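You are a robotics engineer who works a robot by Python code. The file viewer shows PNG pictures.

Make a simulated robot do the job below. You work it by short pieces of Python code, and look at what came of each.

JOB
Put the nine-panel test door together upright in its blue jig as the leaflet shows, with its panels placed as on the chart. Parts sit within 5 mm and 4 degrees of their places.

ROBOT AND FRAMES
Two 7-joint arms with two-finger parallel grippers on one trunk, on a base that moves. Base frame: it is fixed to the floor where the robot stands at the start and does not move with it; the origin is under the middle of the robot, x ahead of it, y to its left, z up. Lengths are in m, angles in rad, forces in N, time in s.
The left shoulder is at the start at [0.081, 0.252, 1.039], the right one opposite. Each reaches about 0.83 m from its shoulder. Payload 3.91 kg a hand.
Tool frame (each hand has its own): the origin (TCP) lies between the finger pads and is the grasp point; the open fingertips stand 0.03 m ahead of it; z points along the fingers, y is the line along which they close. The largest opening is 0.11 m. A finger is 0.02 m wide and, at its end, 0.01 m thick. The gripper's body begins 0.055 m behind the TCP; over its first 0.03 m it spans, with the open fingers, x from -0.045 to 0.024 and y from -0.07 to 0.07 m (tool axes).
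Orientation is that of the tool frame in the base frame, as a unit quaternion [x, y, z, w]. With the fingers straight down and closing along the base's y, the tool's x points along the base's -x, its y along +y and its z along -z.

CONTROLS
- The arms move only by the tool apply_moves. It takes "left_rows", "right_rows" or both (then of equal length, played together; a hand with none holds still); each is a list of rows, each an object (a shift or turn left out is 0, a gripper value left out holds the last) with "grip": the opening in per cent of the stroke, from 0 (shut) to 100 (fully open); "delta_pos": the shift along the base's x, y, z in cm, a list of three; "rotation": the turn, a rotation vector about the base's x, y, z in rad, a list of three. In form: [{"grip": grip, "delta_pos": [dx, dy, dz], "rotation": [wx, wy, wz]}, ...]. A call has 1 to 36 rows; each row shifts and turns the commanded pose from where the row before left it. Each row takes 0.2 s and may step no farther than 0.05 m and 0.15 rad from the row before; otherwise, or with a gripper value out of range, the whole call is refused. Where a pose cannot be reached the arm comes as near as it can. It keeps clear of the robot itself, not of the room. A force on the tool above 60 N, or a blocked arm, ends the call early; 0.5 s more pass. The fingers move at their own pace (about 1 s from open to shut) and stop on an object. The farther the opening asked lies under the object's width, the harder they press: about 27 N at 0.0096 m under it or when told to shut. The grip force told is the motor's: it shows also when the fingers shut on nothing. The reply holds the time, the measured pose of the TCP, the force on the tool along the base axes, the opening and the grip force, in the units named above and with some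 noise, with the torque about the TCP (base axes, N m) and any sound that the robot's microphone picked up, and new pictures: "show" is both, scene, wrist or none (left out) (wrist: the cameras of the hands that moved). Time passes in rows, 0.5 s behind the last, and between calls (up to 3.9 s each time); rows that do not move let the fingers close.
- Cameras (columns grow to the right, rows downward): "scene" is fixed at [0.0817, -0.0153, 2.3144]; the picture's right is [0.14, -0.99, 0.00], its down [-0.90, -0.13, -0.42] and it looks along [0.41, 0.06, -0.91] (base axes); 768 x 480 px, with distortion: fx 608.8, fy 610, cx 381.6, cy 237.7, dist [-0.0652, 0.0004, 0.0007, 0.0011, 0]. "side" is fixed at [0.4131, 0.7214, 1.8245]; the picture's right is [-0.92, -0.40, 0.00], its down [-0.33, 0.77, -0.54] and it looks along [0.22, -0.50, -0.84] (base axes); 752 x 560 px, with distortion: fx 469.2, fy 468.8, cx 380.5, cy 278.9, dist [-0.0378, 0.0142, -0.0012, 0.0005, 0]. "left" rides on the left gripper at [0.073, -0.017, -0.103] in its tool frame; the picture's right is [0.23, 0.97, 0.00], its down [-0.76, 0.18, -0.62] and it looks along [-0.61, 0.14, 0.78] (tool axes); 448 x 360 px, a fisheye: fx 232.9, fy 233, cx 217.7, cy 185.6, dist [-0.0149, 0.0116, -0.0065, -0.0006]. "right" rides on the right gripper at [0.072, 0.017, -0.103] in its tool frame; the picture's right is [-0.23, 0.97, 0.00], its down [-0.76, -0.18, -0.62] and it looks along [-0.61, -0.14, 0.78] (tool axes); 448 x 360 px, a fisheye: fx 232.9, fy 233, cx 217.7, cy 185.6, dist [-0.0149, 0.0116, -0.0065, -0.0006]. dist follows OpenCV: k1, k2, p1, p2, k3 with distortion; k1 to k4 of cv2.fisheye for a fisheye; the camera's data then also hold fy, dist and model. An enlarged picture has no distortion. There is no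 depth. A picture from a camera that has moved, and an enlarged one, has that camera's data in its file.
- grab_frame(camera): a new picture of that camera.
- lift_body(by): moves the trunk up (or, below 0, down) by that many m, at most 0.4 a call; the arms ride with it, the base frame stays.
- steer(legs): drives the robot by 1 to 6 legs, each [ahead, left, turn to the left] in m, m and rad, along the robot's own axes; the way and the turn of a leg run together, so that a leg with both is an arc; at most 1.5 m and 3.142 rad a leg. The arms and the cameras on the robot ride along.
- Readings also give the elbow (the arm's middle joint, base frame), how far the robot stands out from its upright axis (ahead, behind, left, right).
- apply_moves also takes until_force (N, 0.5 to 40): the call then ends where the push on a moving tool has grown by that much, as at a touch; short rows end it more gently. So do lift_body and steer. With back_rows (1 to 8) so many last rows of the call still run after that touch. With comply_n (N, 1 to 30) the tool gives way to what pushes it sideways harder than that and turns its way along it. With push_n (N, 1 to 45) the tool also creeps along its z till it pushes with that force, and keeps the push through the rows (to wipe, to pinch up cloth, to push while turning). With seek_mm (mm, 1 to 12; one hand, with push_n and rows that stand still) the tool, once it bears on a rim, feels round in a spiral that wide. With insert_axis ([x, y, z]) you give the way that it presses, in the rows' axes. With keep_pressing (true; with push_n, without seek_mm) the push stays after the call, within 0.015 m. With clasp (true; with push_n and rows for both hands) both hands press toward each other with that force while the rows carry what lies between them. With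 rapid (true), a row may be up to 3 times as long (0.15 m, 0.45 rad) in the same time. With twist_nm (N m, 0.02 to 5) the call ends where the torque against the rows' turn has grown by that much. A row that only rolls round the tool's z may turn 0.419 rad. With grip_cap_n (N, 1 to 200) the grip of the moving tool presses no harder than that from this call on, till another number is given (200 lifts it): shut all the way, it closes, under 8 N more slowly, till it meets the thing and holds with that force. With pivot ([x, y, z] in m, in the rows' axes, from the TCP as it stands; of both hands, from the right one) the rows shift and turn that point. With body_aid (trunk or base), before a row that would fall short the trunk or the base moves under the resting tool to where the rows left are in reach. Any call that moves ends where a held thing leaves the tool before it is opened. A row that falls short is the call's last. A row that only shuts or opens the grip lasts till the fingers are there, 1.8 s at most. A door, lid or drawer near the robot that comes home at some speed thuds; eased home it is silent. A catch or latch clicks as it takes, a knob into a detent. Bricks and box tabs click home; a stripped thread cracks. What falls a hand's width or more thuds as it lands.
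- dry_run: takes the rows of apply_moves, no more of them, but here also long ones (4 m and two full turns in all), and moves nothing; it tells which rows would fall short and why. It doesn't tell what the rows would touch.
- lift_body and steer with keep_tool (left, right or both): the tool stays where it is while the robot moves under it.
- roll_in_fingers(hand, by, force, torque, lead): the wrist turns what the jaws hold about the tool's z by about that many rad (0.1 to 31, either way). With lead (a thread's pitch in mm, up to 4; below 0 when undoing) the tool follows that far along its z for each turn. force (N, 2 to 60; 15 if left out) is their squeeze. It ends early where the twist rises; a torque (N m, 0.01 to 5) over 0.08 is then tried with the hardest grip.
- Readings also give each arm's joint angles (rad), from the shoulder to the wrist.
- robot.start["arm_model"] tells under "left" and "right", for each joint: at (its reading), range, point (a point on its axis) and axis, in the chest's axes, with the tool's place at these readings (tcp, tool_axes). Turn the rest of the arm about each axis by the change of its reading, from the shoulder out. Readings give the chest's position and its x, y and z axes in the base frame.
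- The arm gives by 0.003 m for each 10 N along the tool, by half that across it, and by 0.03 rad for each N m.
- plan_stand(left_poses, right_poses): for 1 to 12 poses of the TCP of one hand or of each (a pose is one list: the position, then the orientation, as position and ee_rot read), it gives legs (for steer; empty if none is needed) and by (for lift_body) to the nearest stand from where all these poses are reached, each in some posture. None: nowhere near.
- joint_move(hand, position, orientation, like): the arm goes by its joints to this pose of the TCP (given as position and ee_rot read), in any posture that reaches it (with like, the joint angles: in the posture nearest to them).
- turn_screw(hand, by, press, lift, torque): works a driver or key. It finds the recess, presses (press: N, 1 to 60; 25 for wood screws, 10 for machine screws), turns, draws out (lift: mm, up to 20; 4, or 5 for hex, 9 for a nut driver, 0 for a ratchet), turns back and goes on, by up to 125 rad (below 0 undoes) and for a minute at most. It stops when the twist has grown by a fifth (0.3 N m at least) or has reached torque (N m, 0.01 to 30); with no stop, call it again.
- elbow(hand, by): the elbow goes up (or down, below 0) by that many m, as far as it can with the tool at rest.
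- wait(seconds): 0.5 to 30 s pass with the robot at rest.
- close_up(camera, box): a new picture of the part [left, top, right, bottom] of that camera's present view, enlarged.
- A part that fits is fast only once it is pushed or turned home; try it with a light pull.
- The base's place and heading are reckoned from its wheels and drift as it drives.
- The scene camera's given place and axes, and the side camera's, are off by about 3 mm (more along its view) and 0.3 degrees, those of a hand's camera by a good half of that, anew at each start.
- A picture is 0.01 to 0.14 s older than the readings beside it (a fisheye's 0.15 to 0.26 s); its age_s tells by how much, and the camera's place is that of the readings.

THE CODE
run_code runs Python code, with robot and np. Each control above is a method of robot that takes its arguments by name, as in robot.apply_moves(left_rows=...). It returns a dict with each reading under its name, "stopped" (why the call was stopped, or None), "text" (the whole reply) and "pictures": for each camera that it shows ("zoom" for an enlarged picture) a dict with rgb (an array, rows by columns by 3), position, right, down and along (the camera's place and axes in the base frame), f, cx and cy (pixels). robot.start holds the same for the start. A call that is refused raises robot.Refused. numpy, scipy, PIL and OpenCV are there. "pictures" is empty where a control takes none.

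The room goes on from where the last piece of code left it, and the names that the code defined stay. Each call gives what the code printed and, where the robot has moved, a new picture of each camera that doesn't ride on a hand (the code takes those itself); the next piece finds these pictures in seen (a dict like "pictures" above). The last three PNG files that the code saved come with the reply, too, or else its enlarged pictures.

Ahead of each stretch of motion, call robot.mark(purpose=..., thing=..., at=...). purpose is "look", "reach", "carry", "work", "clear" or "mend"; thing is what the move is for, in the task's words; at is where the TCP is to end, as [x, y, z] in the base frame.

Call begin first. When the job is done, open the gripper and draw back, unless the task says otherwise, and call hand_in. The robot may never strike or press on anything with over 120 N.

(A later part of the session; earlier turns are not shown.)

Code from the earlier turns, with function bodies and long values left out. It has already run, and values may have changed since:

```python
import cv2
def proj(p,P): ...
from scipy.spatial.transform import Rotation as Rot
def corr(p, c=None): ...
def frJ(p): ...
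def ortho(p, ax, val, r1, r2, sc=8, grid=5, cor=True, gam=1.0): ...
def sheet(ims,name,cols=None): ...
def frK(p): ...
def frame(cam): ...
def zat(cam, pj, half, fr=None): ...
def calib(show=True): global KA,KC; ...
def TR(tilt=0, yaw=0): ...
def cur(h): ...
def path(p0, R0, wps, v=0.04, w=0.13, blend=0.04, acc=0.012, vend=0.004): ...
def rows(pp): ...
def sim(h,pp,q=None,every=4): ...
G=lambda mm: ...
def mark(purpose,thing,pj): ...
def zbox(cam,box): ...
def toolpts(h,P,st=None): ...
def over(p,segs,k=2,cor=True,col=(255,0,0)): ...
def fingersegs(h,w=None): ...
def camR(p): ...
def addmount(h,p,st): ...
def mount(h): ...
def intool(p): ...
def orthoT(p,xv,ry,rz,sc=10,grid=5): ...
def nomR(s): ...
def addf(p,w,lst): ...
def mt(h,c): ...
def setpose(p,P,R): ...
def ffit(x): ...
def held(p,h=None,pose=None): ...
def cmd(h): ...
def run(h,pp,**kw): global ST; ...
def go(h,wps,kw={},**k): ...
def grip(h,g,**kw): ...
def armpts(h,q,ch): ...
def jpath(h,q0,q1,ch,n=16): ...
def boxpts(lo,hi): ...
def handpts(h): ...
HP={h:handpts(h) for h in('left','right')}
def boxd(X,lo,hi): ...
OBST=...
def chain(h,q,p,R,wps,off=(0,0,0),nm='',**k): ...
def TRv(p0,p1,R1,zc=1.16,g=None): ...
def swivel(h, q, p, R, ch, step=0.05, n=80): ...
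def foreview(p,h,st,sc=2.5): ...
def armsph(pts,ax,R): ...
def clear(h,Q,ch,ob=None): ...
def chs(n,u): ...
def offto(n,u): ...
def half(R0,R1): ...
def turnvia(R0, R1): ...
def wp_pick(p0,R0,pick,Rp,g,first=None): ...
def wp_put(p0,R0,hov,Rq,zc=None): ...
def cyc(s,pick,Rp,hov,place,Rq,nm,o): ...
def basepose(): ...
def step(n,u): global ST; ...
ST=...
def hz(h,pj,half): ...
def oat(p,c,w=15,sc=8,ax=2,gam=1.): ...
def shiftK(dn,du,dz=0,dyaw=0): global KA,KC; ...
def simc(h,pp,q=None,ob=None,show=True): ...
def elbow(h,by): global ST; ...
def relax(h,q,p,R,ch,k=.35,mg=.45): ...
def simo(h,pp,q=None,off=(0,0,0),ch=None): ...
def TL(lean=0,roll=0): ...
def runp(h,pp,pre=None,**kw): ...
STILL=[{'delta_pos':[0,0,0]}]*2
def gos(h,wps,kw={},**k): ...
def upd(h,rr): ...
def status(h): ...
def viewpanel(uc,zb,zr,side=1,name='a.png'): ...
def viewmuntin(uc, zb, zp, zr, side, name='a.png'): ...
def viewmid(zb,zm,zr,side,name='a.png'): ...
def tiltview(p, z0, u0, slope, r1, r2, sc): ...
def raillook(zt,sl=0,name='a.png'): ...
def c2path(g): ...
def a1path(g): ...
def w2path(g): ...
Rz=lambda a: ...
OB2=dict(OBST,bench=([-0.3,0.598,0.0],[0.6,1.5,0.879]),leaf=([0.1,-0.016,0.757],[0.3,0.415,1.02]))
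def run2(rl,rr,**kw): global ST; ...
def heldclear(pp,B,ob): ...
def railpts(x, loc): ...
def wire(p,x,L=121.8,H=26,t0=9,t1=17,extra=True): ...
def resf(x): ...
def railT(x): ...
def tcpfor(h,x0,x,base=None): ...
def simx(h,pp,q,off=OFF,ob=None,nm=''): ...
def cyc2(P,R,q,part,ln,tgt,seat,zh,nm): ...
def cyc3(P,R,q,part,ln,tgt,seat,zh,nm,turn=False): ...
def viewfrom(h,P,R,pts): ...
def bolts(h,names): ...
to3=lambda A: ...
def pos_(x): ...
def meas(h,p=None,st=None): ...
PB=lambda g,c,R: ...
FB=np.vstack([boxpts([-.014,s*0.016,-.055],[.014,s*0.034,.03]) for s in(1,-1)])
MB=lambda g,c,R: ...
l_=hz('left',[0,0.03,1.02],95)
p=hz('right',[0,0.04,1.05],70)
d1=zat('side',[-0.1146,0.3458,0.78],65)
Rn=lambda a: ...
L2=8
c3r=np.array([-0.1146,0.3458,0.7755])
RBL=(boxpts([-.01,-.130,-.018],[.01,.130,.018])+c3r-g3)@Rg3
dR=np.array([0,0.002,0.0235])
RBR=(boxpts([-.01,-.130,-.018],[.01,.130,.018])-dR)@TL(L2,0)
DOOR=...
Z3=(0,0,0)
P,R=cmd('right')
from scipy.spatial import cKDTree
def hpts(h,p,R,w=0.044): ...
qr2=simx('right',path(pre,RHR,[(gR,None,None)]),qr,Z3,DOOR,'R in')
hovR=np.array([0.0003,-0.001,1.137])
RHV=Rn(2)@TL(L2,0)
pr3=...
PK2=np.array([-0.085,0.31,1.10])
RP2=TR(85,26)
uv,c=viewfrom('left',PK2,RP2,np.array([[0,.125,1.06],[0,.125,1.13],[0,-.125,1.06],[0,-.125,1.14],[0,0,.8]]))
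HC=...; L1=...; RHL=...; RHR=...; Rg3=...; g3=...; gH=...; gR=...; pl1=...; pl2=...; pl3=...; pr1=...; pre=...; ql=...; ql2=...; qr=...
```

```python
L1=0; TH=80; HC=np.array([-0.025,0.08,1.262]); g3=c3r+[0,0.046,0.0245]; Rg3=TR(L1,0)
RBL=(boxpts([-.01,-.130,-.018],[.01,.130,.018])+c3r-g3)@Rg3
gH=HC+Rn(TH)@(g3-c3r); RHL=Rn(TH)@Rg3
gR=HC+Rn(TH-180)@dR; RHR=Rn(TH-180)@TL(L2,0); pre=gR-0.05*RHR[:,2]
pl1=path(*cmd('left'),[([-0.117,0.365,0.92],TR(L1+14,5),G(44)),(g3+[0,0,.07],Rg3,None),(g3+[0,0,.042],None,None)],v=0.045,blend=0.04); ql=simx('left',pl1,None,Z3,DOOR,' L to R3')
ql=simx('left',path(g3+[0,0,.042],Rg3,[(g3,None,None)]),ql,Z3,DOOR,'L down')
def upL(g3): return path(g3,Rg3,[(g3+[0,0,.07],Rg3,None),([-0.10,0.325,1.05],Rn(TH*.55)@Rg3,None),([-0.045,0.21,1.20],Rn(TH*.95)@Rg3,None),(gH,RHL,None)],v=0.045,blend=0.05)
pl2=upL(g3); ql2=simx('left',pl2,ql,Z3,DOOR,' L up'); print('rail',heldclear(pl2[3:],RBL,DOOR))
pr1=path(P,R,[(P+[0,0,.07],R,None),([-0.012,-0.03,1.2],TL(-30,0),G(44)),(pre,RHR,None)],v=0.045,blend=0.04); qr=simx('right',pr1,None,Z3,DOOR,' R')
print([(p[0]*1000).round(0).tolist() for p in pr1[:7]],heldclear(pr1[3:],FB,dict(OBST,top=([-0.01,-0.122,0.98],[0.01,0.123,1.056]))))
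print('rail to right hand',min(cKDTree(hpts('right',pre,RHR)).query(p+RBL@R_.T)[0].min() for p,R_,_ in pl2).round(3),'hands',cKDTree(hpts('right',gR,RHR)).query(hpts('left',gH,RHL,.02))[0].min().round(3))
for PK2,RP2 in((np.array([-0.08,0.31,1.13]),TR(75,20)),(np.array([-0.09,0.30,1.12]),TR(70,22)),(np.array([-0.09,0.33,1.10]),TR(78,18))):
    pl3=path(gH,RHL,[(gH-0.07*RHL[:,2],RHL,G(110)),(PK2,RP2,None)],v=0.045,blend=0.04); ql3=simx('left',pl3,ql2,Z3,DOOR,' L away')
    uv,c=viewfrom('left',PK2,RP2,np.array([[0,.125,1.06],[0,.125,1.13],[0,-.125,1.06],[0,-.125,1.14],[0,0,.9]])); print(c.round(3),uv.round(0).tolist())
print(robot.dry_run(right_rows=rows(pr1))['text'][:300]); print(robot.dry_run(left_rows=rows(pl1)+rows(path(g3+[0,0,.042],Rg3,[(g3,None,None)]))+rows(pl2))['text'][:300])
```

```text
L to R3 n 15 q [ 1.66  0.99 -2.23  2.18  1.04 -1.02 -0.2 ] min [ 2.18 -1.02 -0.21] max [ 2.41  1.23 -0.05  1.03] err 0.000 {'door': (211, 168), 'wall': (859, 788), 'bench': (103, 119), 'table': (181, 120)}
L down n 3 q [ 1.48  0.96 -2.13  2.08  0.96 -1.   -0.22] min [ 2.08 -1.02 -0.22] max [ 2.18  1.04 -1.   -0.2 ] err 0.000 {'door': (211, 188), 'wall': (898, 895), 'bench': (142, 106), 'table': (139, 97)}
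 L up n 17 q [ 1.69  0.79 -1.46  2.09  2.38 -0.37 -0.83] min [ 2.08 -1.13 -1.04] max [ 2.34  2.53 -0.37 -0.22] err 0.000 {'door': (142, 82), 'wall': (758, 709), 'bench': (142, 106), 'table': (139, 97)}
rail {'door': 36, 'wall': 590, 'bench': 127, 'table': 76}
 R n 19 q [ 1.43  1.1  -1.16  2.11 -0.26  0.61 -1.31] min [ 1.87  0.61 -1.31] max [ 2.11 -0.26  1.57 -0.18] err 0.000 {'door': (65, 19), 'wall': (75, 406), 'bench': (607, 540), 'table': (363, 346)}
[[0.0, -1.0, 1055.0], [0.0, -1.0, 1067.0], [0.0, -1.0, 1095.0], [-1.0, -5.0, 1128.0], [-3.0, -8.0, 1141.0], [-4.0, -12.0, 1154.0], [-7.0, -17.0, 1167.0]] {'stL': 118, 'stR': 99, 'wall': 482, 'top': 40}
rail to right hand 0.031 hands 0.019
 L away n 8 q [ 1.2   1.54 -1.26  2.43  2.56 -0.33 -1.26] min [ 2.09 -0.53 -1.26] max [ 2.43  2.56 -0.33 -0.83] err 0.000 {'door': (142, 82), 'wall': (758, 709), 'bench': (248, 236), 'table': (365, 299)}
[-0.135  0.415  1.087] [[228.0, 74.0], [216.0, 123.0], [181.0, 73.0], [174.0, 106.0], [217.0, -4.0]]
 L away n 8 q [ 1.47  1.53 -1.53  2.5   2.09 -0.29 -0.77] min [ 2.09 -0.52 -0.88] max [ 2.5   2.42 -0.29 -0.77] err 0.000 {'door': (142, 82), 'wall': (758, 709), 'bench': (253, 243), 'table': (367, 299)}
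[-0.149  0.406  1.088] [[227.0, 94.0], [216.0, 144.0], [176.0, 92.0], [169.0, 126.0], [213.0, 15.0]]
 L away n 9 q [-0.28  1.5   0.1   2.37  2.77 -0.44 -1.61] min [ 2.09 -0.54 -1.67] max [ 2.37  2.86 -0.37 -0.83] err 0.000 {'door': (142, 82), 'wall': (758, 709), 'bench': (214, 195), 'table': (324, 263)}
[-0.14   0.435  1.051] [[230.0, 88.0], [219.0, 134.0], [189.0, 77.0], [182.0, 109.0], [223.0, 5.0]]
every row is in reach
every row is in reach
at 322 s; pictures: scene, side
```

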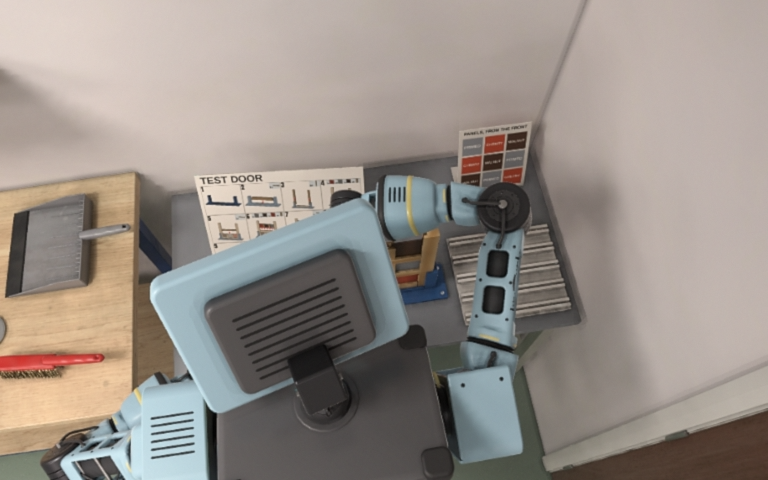

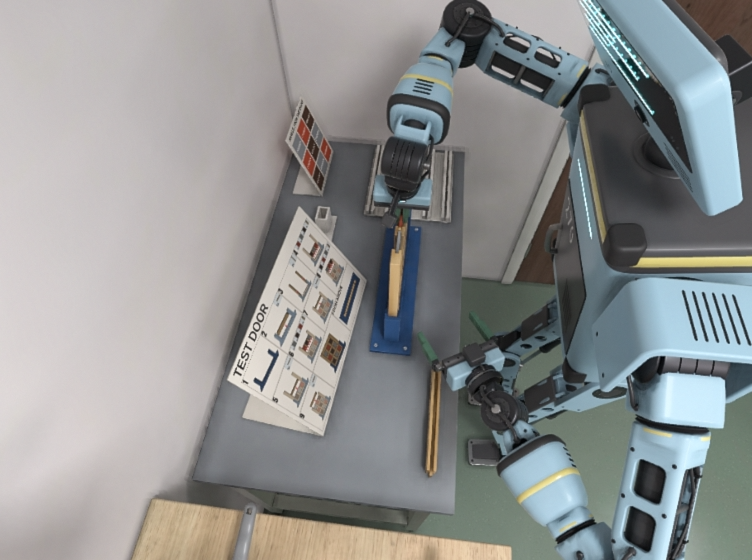

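```python
mark('reach','top rail',g3)
run2([{'delta_pos':[0,0,0]}]+rows(pl1),[{'grip':G(32)}]+rows(pr1))
p=hz('left',[-0.1146,0.39,0.7935],90); pe=hz('left',[-0.1146,0.467,0.7935],35)
sheet([ortho(p,2,793.5,(330,480),(-140,-90),7),oat(pe,[-0.1146,0.467,0.7935],22,9),frame('left')['rgb'],frame('right')['rgb']],'a.png',2)
s0=zat('scene',[0,-.11,1.07],20); d0=zat('side',[0,0.0,1.07],50)
sheet([s0['rgb'],d0['rgb']],'b.png')
```

```text
meas-cmd mm [-0.4 -0.3 -0.2] mrad [ 0.3 -7.2 -3. ] cmd [-114.6  391.8  842. ] 
left t 326.8 F [0.3 0.1 0. ] mean None T [0.01 0.03 0.  ] w 0.0441 0.0 q [1.583, 1.009, -2.147, 2.175, 1.025, -1.058, -0.236] elb [-0.201  0.639  1.194]
    meas-cmd mm [-1.4  0.6 -0.2] mrad [-1.3 -5.  -2.6] cmd [ -25.     6.5 1258.1] 
right t 326.8 F [ 0.4  0.2 -0.1] mean None T [ 0.   -0.03 -0.02] w 0.0443 0.0 q [1.347, 1.063, -1.059, 2.098, -0.363, 0.618, -1.229] elb [-0.213 -0.409  1.187]
at 327 s; pictures: scene, side, a.png, b.png
```

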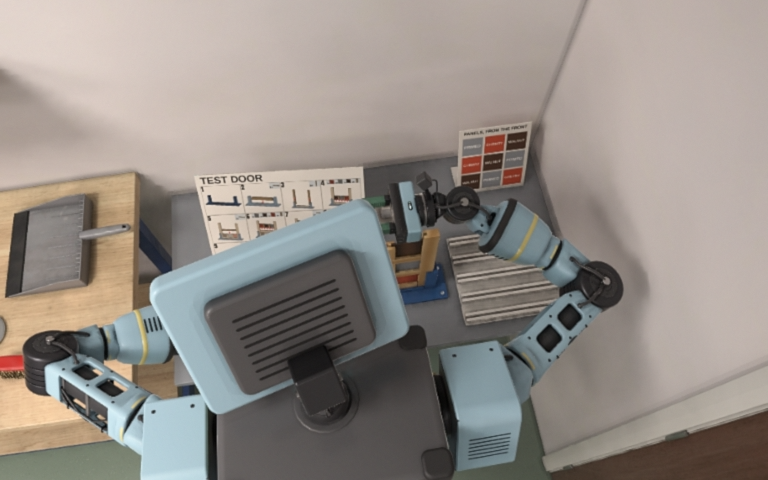

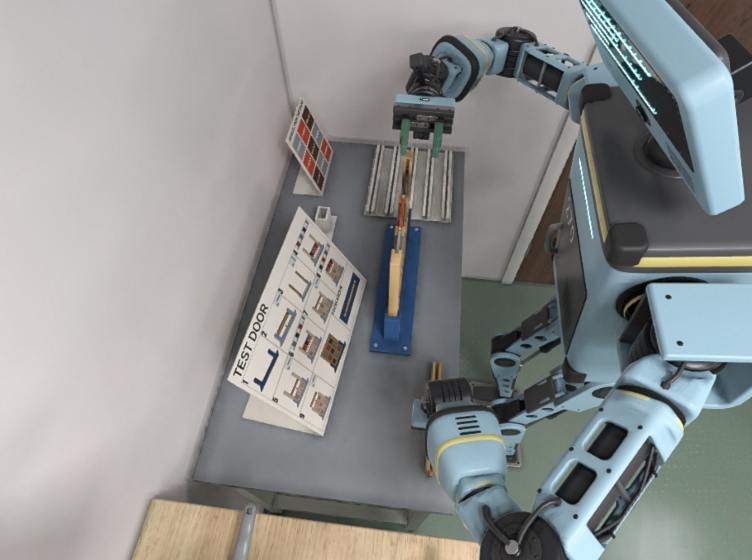

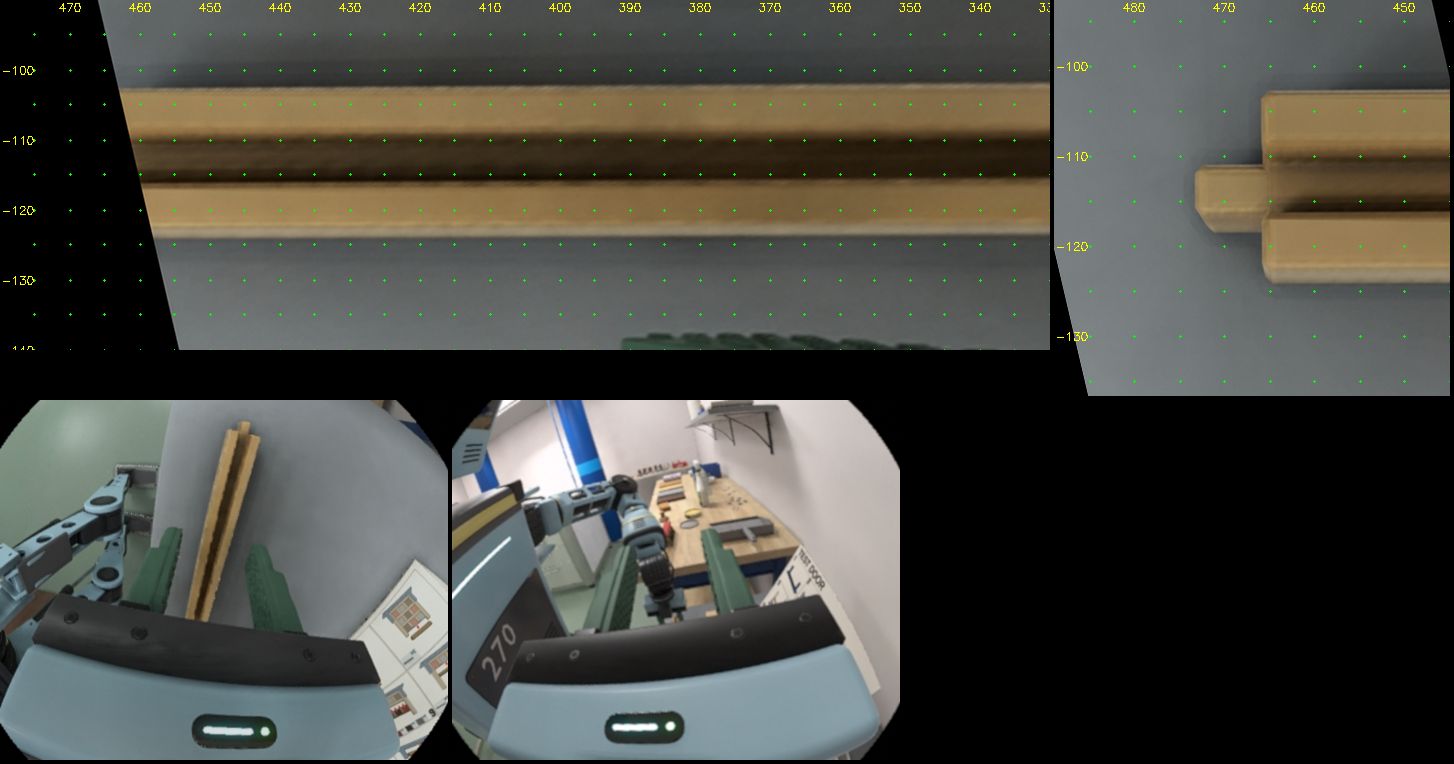

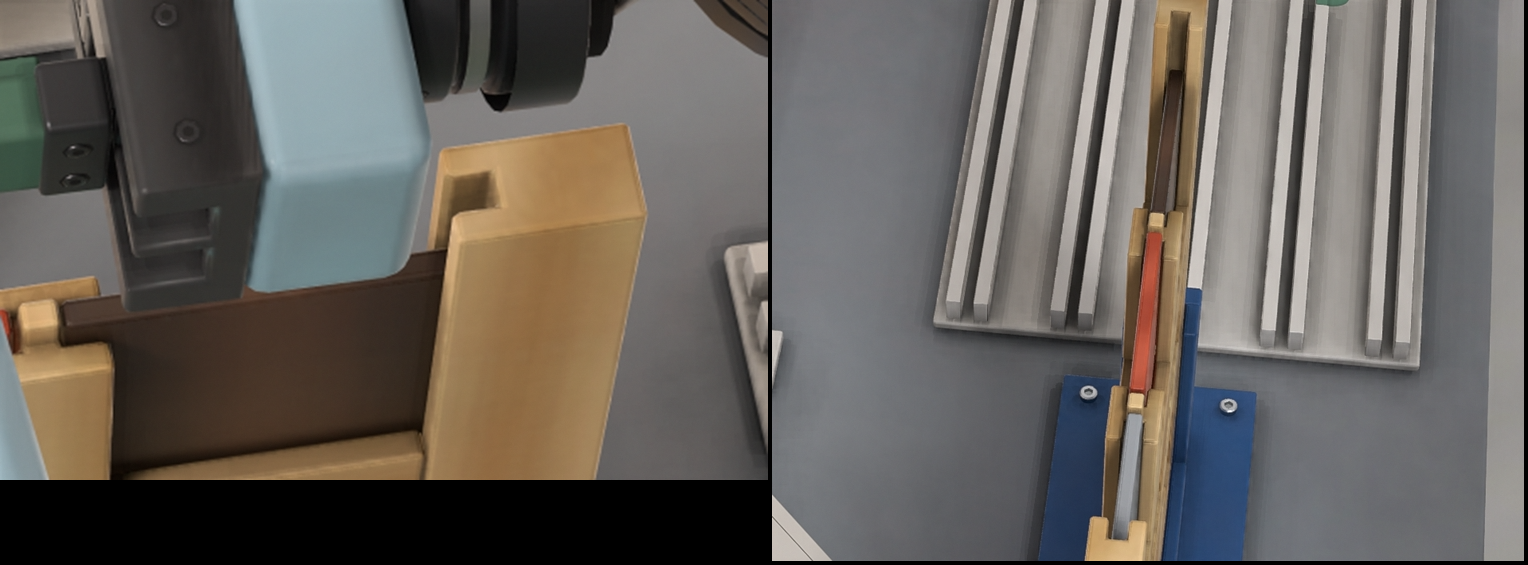

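```python
g3=np.array([-0.1122,0.390,0.800]); Rg3y=TR(L1,0.3)
go('left',[(g3,Rg3y,None)],v=0.022)
grip('left',0)
assert 0.016<ST['left_gripper_width']<0.022
pl2=path(g3,Rg3y,[(g3+[0,0,.07],Rg3y,None),([-0.10,0.325,1.05],Rn(TH*.55)@Rg3,None),([-0.045,0.21,1.20],Rn(TH*.95)@Rg3,None),(gH,RHL,None)],v=0.045,blend=0.05)
simx('left',pl2,None,Z3,DOOR,' L up')
mark('carry','top rail (to the right hand, to turn it over)',gH)
run('left',rows(pl2)+STILL)
fr_=frame('right'); p=hz('right',HC+[0,-0.018,0],80)
sheet([fr_['rgb'],p['rgb'],frame('left')['rgb'],zat('side',HC,90)['rgb']],'a.png',2)
```

```text
meas-cmd mm [ 0.2 -0.3 -0.7] mrad [ 0.8 -4.4 -3.8] cmd [-112.2  390.   800. ] 
left t 327.8 F [ 0.5 -1.  -0.6] mean None T [ 0.   -0.03  0.01] w 0.0441 0.0 q [1.484, 0.948, -2.149, 2.066, 0.963, -0.99, -0.213] elb [-0.192  0.629  1.172]
    meas-cmd mm [ 0.2 -0.3 -0.7] mrad [ 0.8 -4.4 -3.8] cmd [-112.2  390.   800. ] 
left t 328.6 F [ 1.  -0.5  0.1] mean [0.12, 0.06, -0.02] T [ 0.   -0.02  0.01] w 0.0192 27.0 q [1.484, 0.948, -2.149, 2.066, 0.962, -0.99, -0.213] elb [-0.192  0.629  1.172]
 L up n 17 q [ 1.69  0.79 -1.46  2.09  2.38 -0.37 -0.84] min [ 2.07 -1.13 -1.05] max [ 2.33  2.53 -0.37 -0.21] err 0.000 {'door': (142, 82), 'wall': (758, 709), 'bench': (144, 108), 'table': (139, 97)}
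    meas-cmd mm [ 1.9 -0.   0.1] mrad [-4.   2.5  0.9] cmd [ -25.   112.1 1221. ] 
left t 332.8 F [ 1.   0.7 -0.3] mean [0.02, -0.1, -0.79] T [ 0.04 -0.02 -0.02] w 0.0192 26.8 q [1.714, 0.789, -1.487, 2.084, 2.442, -0.361, -0.89] elb [-0.137  0.586  1.232]
at 333 s; pictures: scene, side, a.png
```

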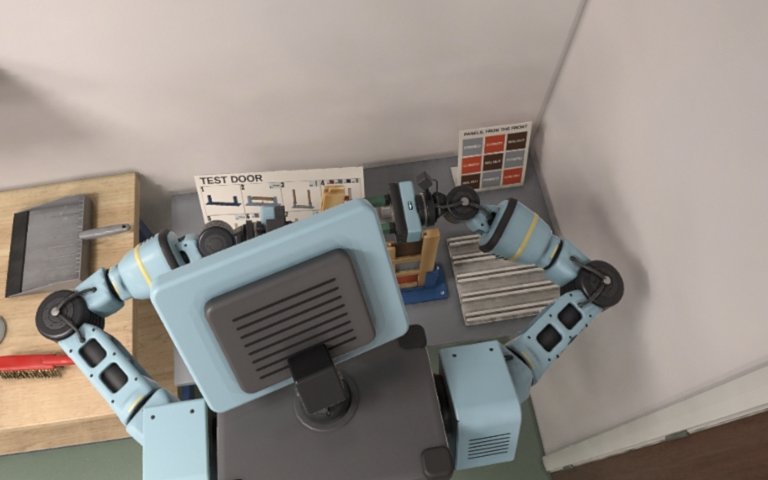

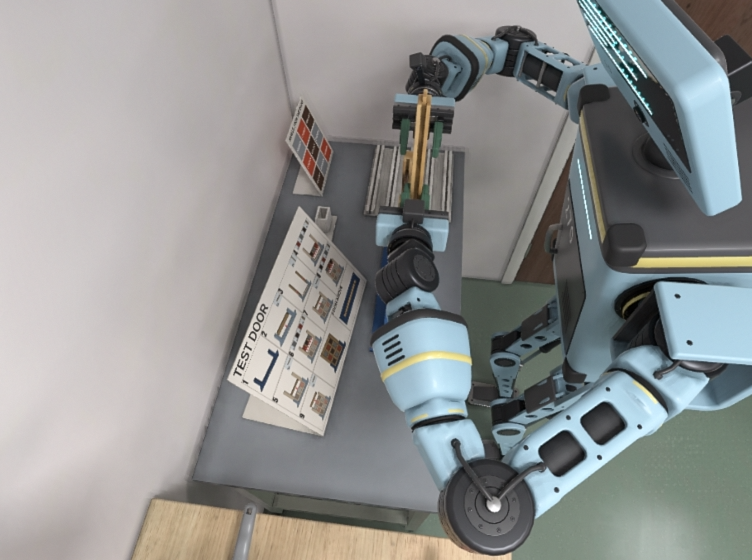

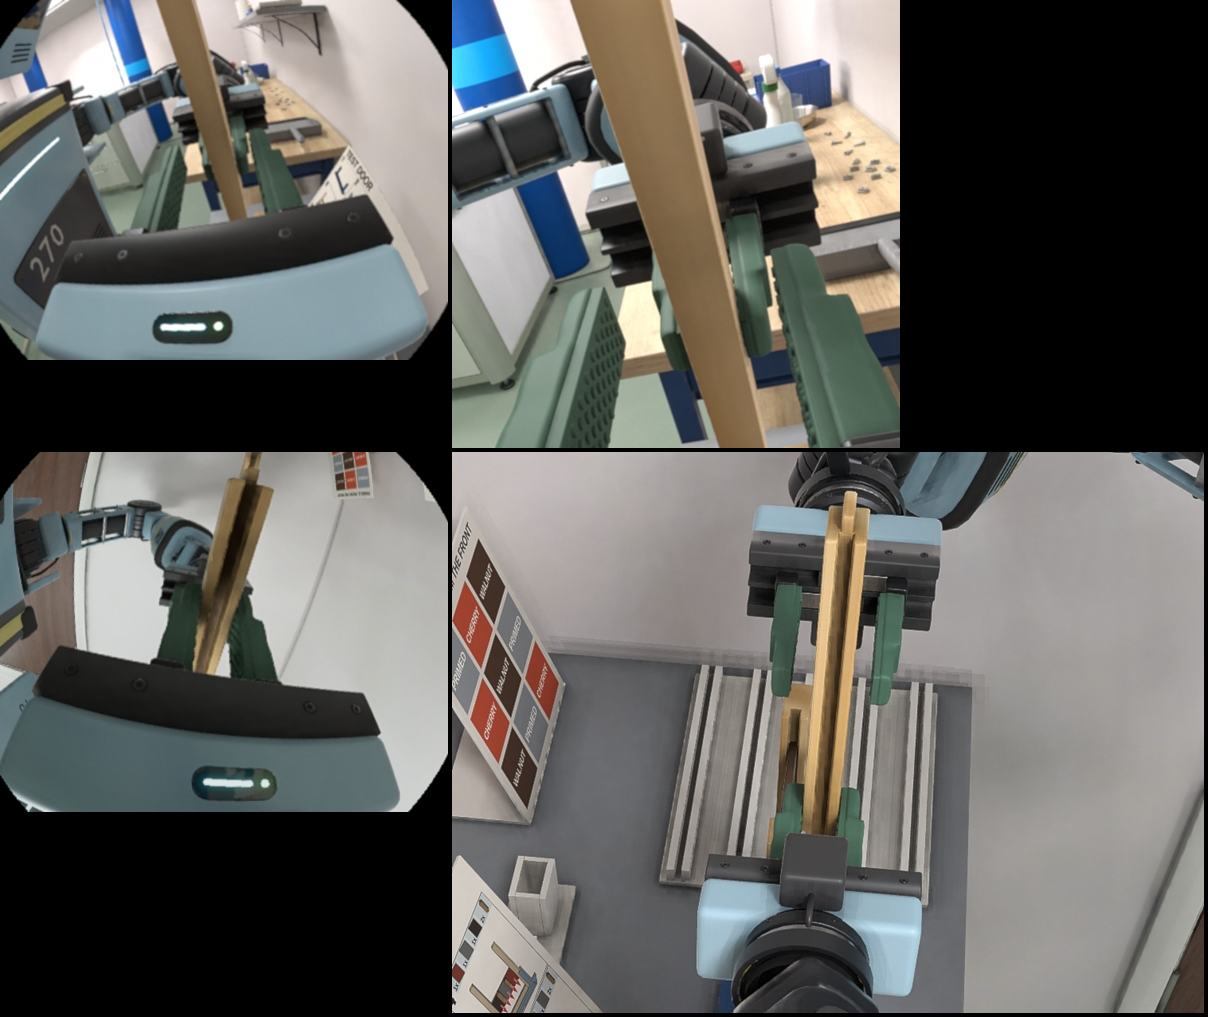

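```python
def planeview(p,O,A,Bv,r1,r2,sc,gam=1):
    # columns along A from r1[1] down to r1[0], rows along Bv from r2[1] down to r2[0] (mm)
    a=r1[1]-(np.arange(int((r1[1]-r1[0])*sc))+.5)/sc; b=r2[1]-(np.arange(int((r2[1]-r2[0])*sc))+.5)/sc
    AA,BB=np.meshgrid(a,b); Pp=np.array(O)+(AA.reshape(-1,1)*np.array(A)+BB.reshape(-1,1)*np.array(Bv))/1000
    uv=proj(corr(p),(frJ if p['cam'] in('scene','side') else frK)(Pp)).reshape(AA.shape+(2,)).astype(np.float32)
    im=np.ascontiguousarray(cv2.remap(np.asarray(p['rgb']).astype(np.uint8),uv[...,0],uv[...,1],cv2.INTER_CUBIC))
    for g_ in np.arange(np.ceil(r1[0]/5)*5,r1[1],5):
        x=int(round((r1[1]-g_)*sc-.5))
        for h_ in np.arange(np.ceil(r2[0]/5)*5,r2[1],5): cv2.circle(im,(x,int(round((r2[1]-h_)*sc-.5))),1,(0,255,0),-1)
        if g_%10==0: cv2.putText(im,'%d'%g_,(x-12,11),0,0.38,(255,255,0),1)
    for h_ in np.arange(np.ceil(r2[0]/10)*10,r2[1],10): cv2.putText(im,'%d'%h_,(1,int((r2[1]-h_)*sc)+4),0,0.38,(255,255,0),1)
    return im
RHc=Rn(TH-180); O=HC+RHc@[0,0,.018]; Au=RHc@[0,1.,0]
pa=hz('right',O+Au*.06,60); pb=hz('right',O-Au*.03,60); ds=zat('side',HC+[0,0,.03],70)
sheet([planeview(pa,O,Au,[1,0,0],(10,110),(-20,20),9),planeview(pb,O,Au,[1,0,0],(-90,10),(-20,20),9),planeview(ds,HC-RHc@[0,0,.018],Au,[1,0,0],(-50,140),(-20,20),9)],'a.png',2)
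```

```text
at 333 s; pictures: a.png
```

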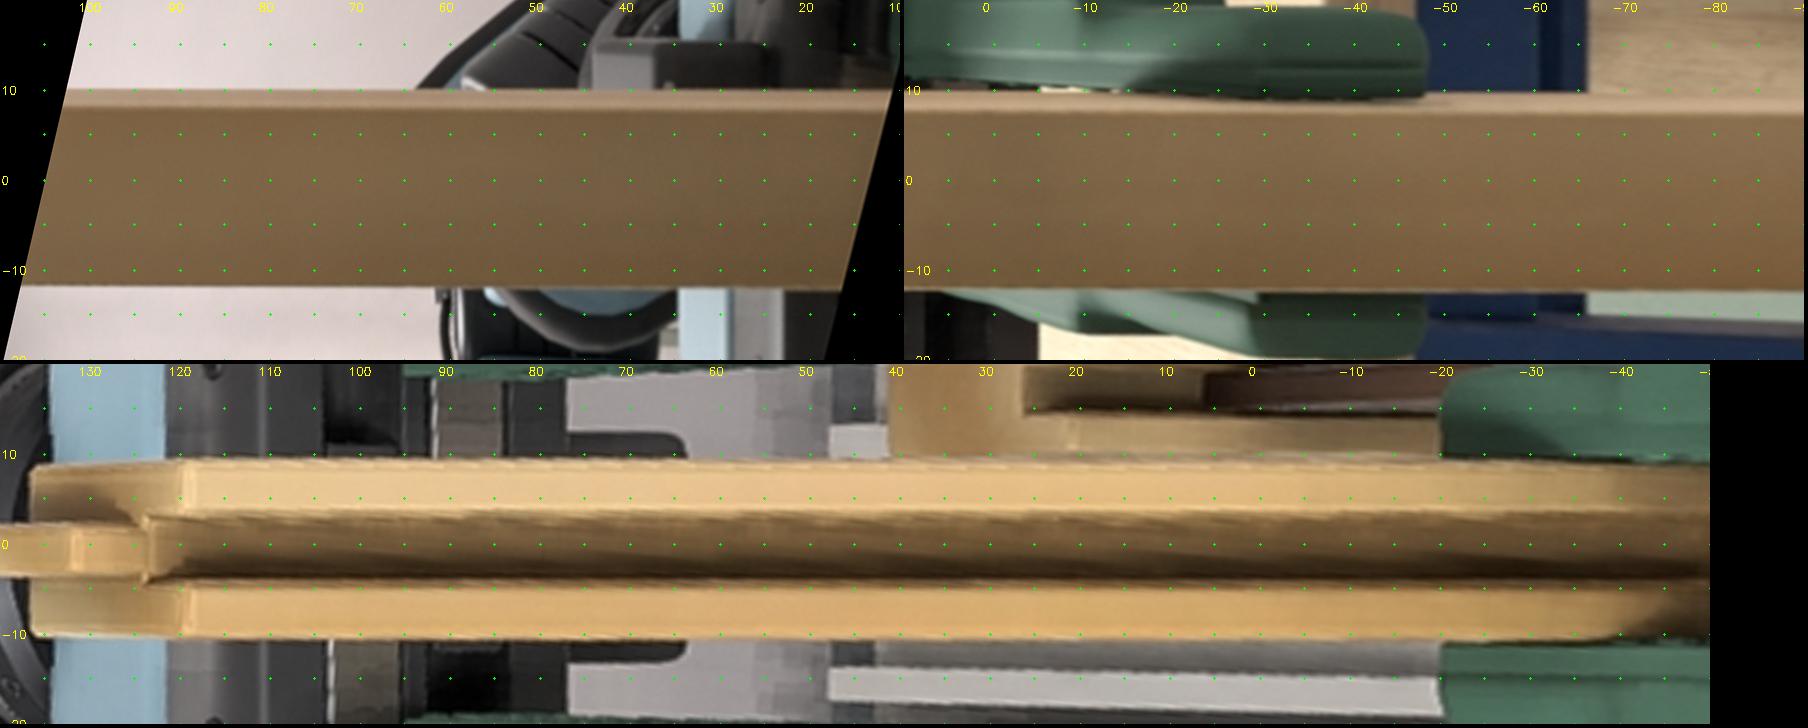

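```python
gR2=gR+[-0.002,0,0]; RHR2=Rot.from_rotvec(np.cross(Au,[1,0,0])*0.003).as_matrix()@RHR
pp=path(*cmd('right'),[(gR2,RHR2,None)],v=0.022)
t=robot.dry_run(right_rows=rows(pp))['text']; print(t[:300]); assert 'every row' in t
mark('reach','top rail (taken over from the left hand)',gR2)
run('right',pp)
fr_=frame('right'); pa=hz('right',O+Au*.01,90)
sheet([planeview(pa,O,Au,[1,0,0],(-60,60),(-35,35),6),fr_['rgb'],zat('side',HC,45)['rgb']],'a.png',2)
```

```text
every row is in reach
    meas-cmd mm [-1.4 -0.  -1.6] mrad [-1.3 -8.  -3.1] cmd [ -27.    56.5 1259.9] 
right t 333.9 F [-0.3 -0.3 -0.2] mean None T [0.   0.01 0.02] w 0.0443 0.1 q [1.443, 0.948, -1.159, 2.119, -0.452, 0.478, -1.147] elb [-0.182 -0.387  1.184]
at 334 s; pictures: scene, side, a.png
```

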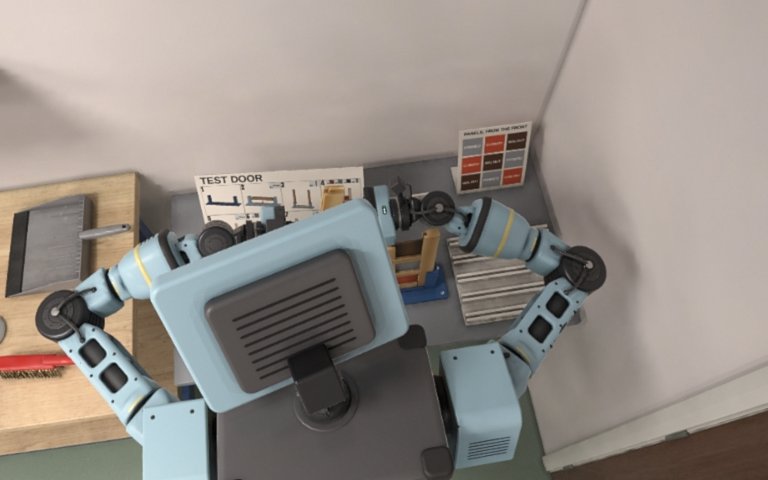

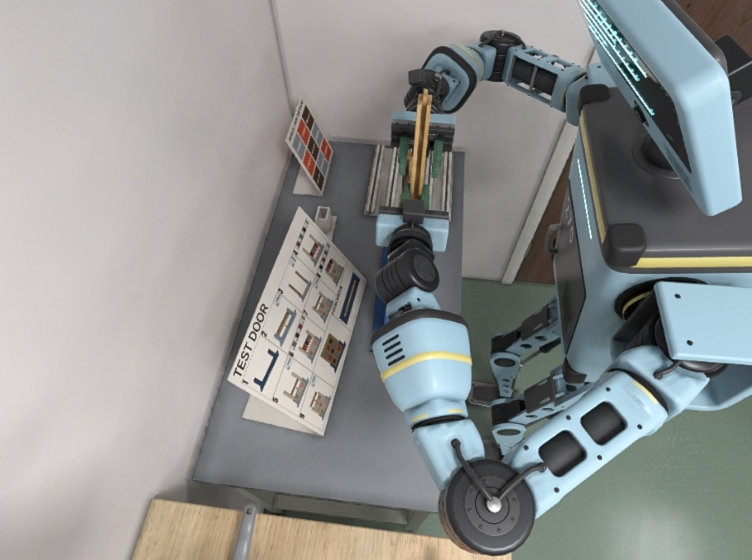

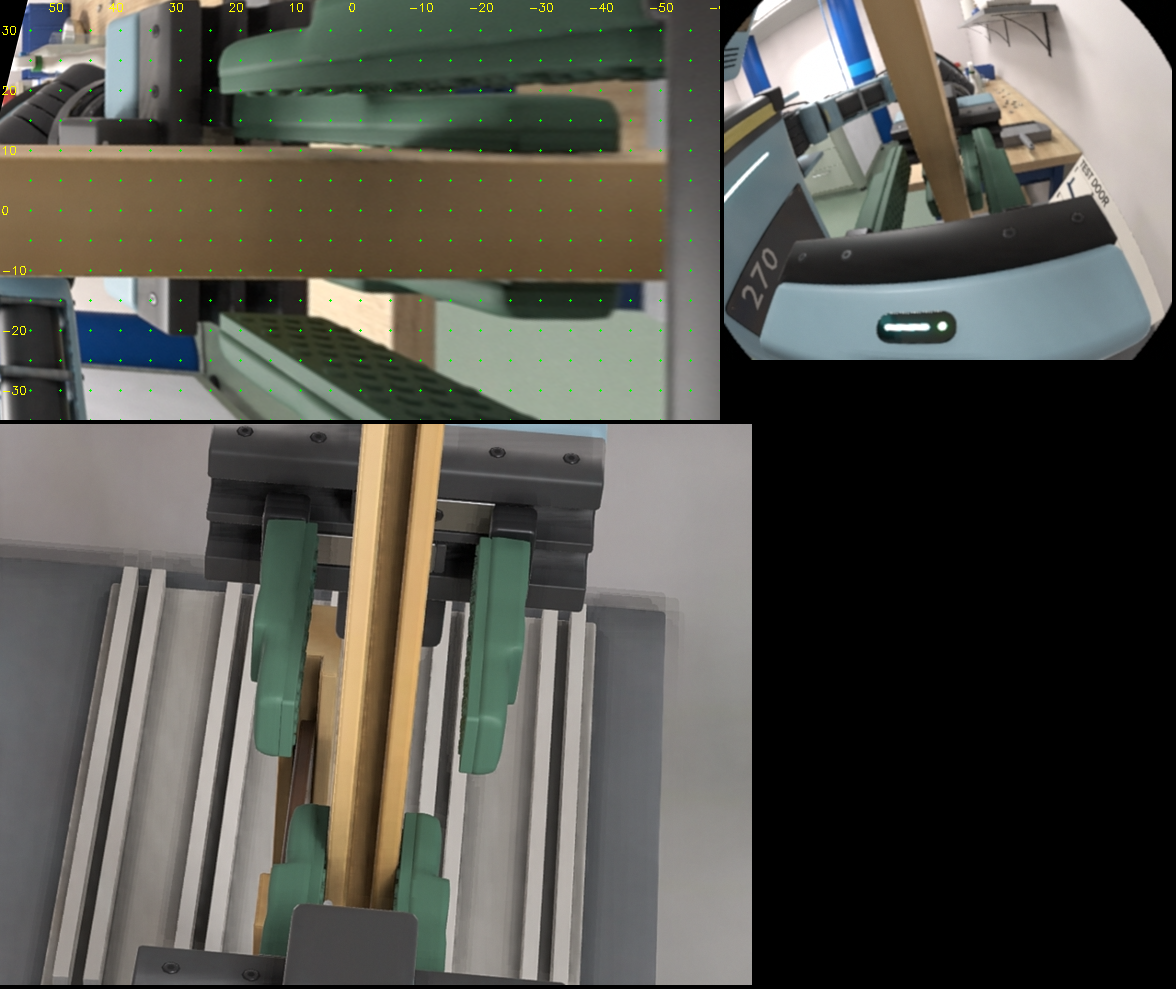

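```python
grip('right',0); status('left')
assert 0.017<ST['right_gripper_width']<0.022
PK2=np.array([-0.075,0.315,1.135]); RP2=TR(75,19)
hovR=np.array([0.0003,-0.0005,1.1385]); RHV=Rn(2)@TL(L2,0)
P,R=cmd('right')
pr3=path(P,R,[(P+[0.004,-0.035,0.003],Rn(8)@R,None),([-0.008,0.0,1.232],TL(L2-25,0),None),(hovR+[0,0,.03],RHV,None),(hovR,None,None)],v=0.045,blend=0.04); simx('right',pr3,None,Z3,DOOR,'R place'); print('rail',heldclear(pr3[:-2],RBR,DOOR),heldclear(pr3,RBR,DOOR))
pl3=path(*cmd('left'),[(gH-0.07*RHL[:,2],RHL,G(110)),(PK2,RP2,None)],v=0.045,blend=0.04); simx('left',pl3,None,Z3,DOOR,' L away')
print([cKDTree(hpts('left',*pl3[min(i+2,len(pl3)-1)][:2],.11 if i>1 else .044)).query(p+RBR@R_.T)[0].min().round(3) for i,(p,R_,_) in enumerate(pr3)])
print(robot.dry_run(left_rows=rows(pl3))['text'][:300])
```

```text
meas-cmd mm [-1.1 -0.3 -1.7] mrad [-1.3 -8.  -3.1] cmd [ -27.    56.5 1259.9] 
right t 334.7 F [ 0.7 -0.3  0. ] mean [0.64, 0.16, 0.19] T [-0.01 -0.01 -0.05] w 0.0196 26.5 q [1.443, 0.948, -1.159, 2.119, -0.452, 0.476, -1.147] elb [-0.182 -0.387  1.184]
left t 334.7 F [-0.9  0.2 -0.2] mean [-0.42, 0.18, -0.85] T [-0.02 -0.04 -0.03] w 0.0192 27.4 q [1.712, 0.789, -1.487, 2.086, 2.44, -0.36, -0.89] elb [-0.137  0.586  1.232]
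R place n 17 q [ 2.27  0.44 -1.93  1.86 -1.21  1.5  -0.28] min [ 1.83  0.49 -1.15] max [ 2.13 -0.44  1.57 -0.28] err 0.000 {'door': (104, 104), 'wall': (86, 433), 'bench': (655, 587), 'table': (348, 430)}
rail {'door': 29, 'wall': 417, 'bench': 531, 'table': 355} {'door': 8, 'wall': 417, 'bench': 518, 'table': 335}
 L away n 8 q [ 1.24  1.53 -1.27  2.4   2.59 -0.38 -1.27] min [ 2.09 -0.52 -1.27] max [ 2.4   2.59 -0.36 -0.88] err 0.000 {'door': (142, 82), 'wall': (758, 709), 'bench': (251, 237), 'table': (370, 304)}
[np.float64(0.022), np.float64(0.073), np.float64(0.137), np.float64(0.181), np.float64(0.217), np.float64(0.241), np.float64(0.252), np.float64(0.247), np.float64(0.24), np.float64(0.224), np.float64(0.209), np.float64(0.196), np.float64(0.183), np.float64(0.173), np.float64(0.172), np.float64(0.175), np.float64(0.175), np.float64(0.175)]
every row is in reach
at 335 s; pictures: scene, side
```

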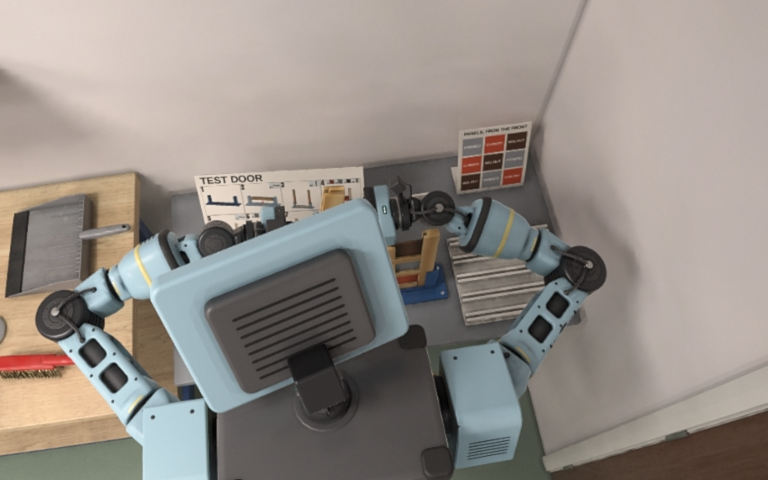

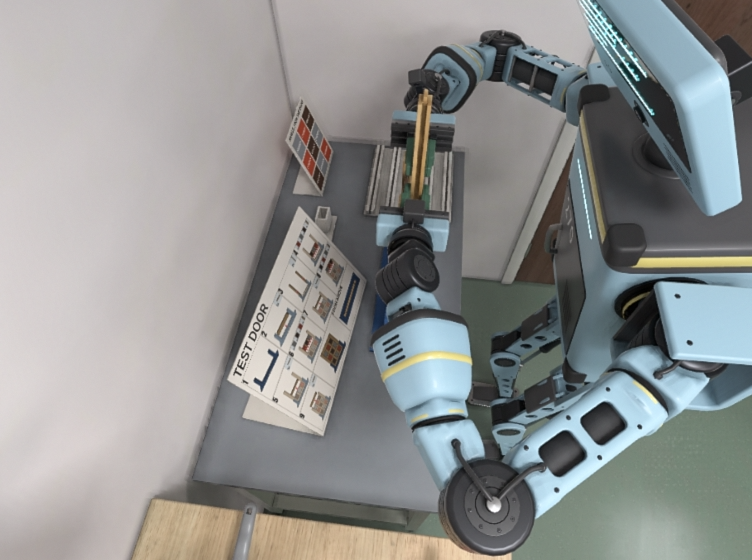

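```python
Z0={'delta_pos':[0,0,0]}
mark('carry','top rail',[0,-0.001,1.089])
run2([{'grip':G(50)}]+rows(pl3),[Z0]*3+rows(pr3)+STILL)
d0=zat('side',[0,.125,1.11],18); s0=zat('scene',[0,-.125,1.11],16); la=hz('left',[0,.125,1.10],28); lb=hz('left',[0,-.125,1.10],22)
sheet([d0['rgb'],s0['rgb'],la['rgb'],lb['rgb'],frame('left')['rgb']],'a.png',2)
```

```text
meas-cmd mm [ 0.5 -0.5 -0.1] mrad [ 0.9 -5.9 -1.2] cmd [ -75.  315. 1135.] 
left t 339.8 F [ 0.6 -0.1 -0.5] mean [0.01, -0.01, -0.27] T [-0.03 -0.01  0.02] w 0.1101 0.0 q [1.272, 1.527, -1.319, 2.389, 2.609, -0.379, -1.302] elb [-0.351  0.702  1.228]
    meas-cmd mm [-1.1 -0.4 -2.3] mrad [ 3.9 -1.1  4. ] cmd [   0.3   -0.5 1138.5] 
right t 339.8 F [-0.2 -0.2  0.5] mean [-0.29, -0.12, -0.29] T [-0.01  0.   -0.01] w 0.0196 27.1 q [2.208, 0.443, -1.878, 1.84, -1.248, 1.539, -0.272] elb [-0.107 -0.251  1.372]
at 340 s; pictures: scene, side, a.png
```

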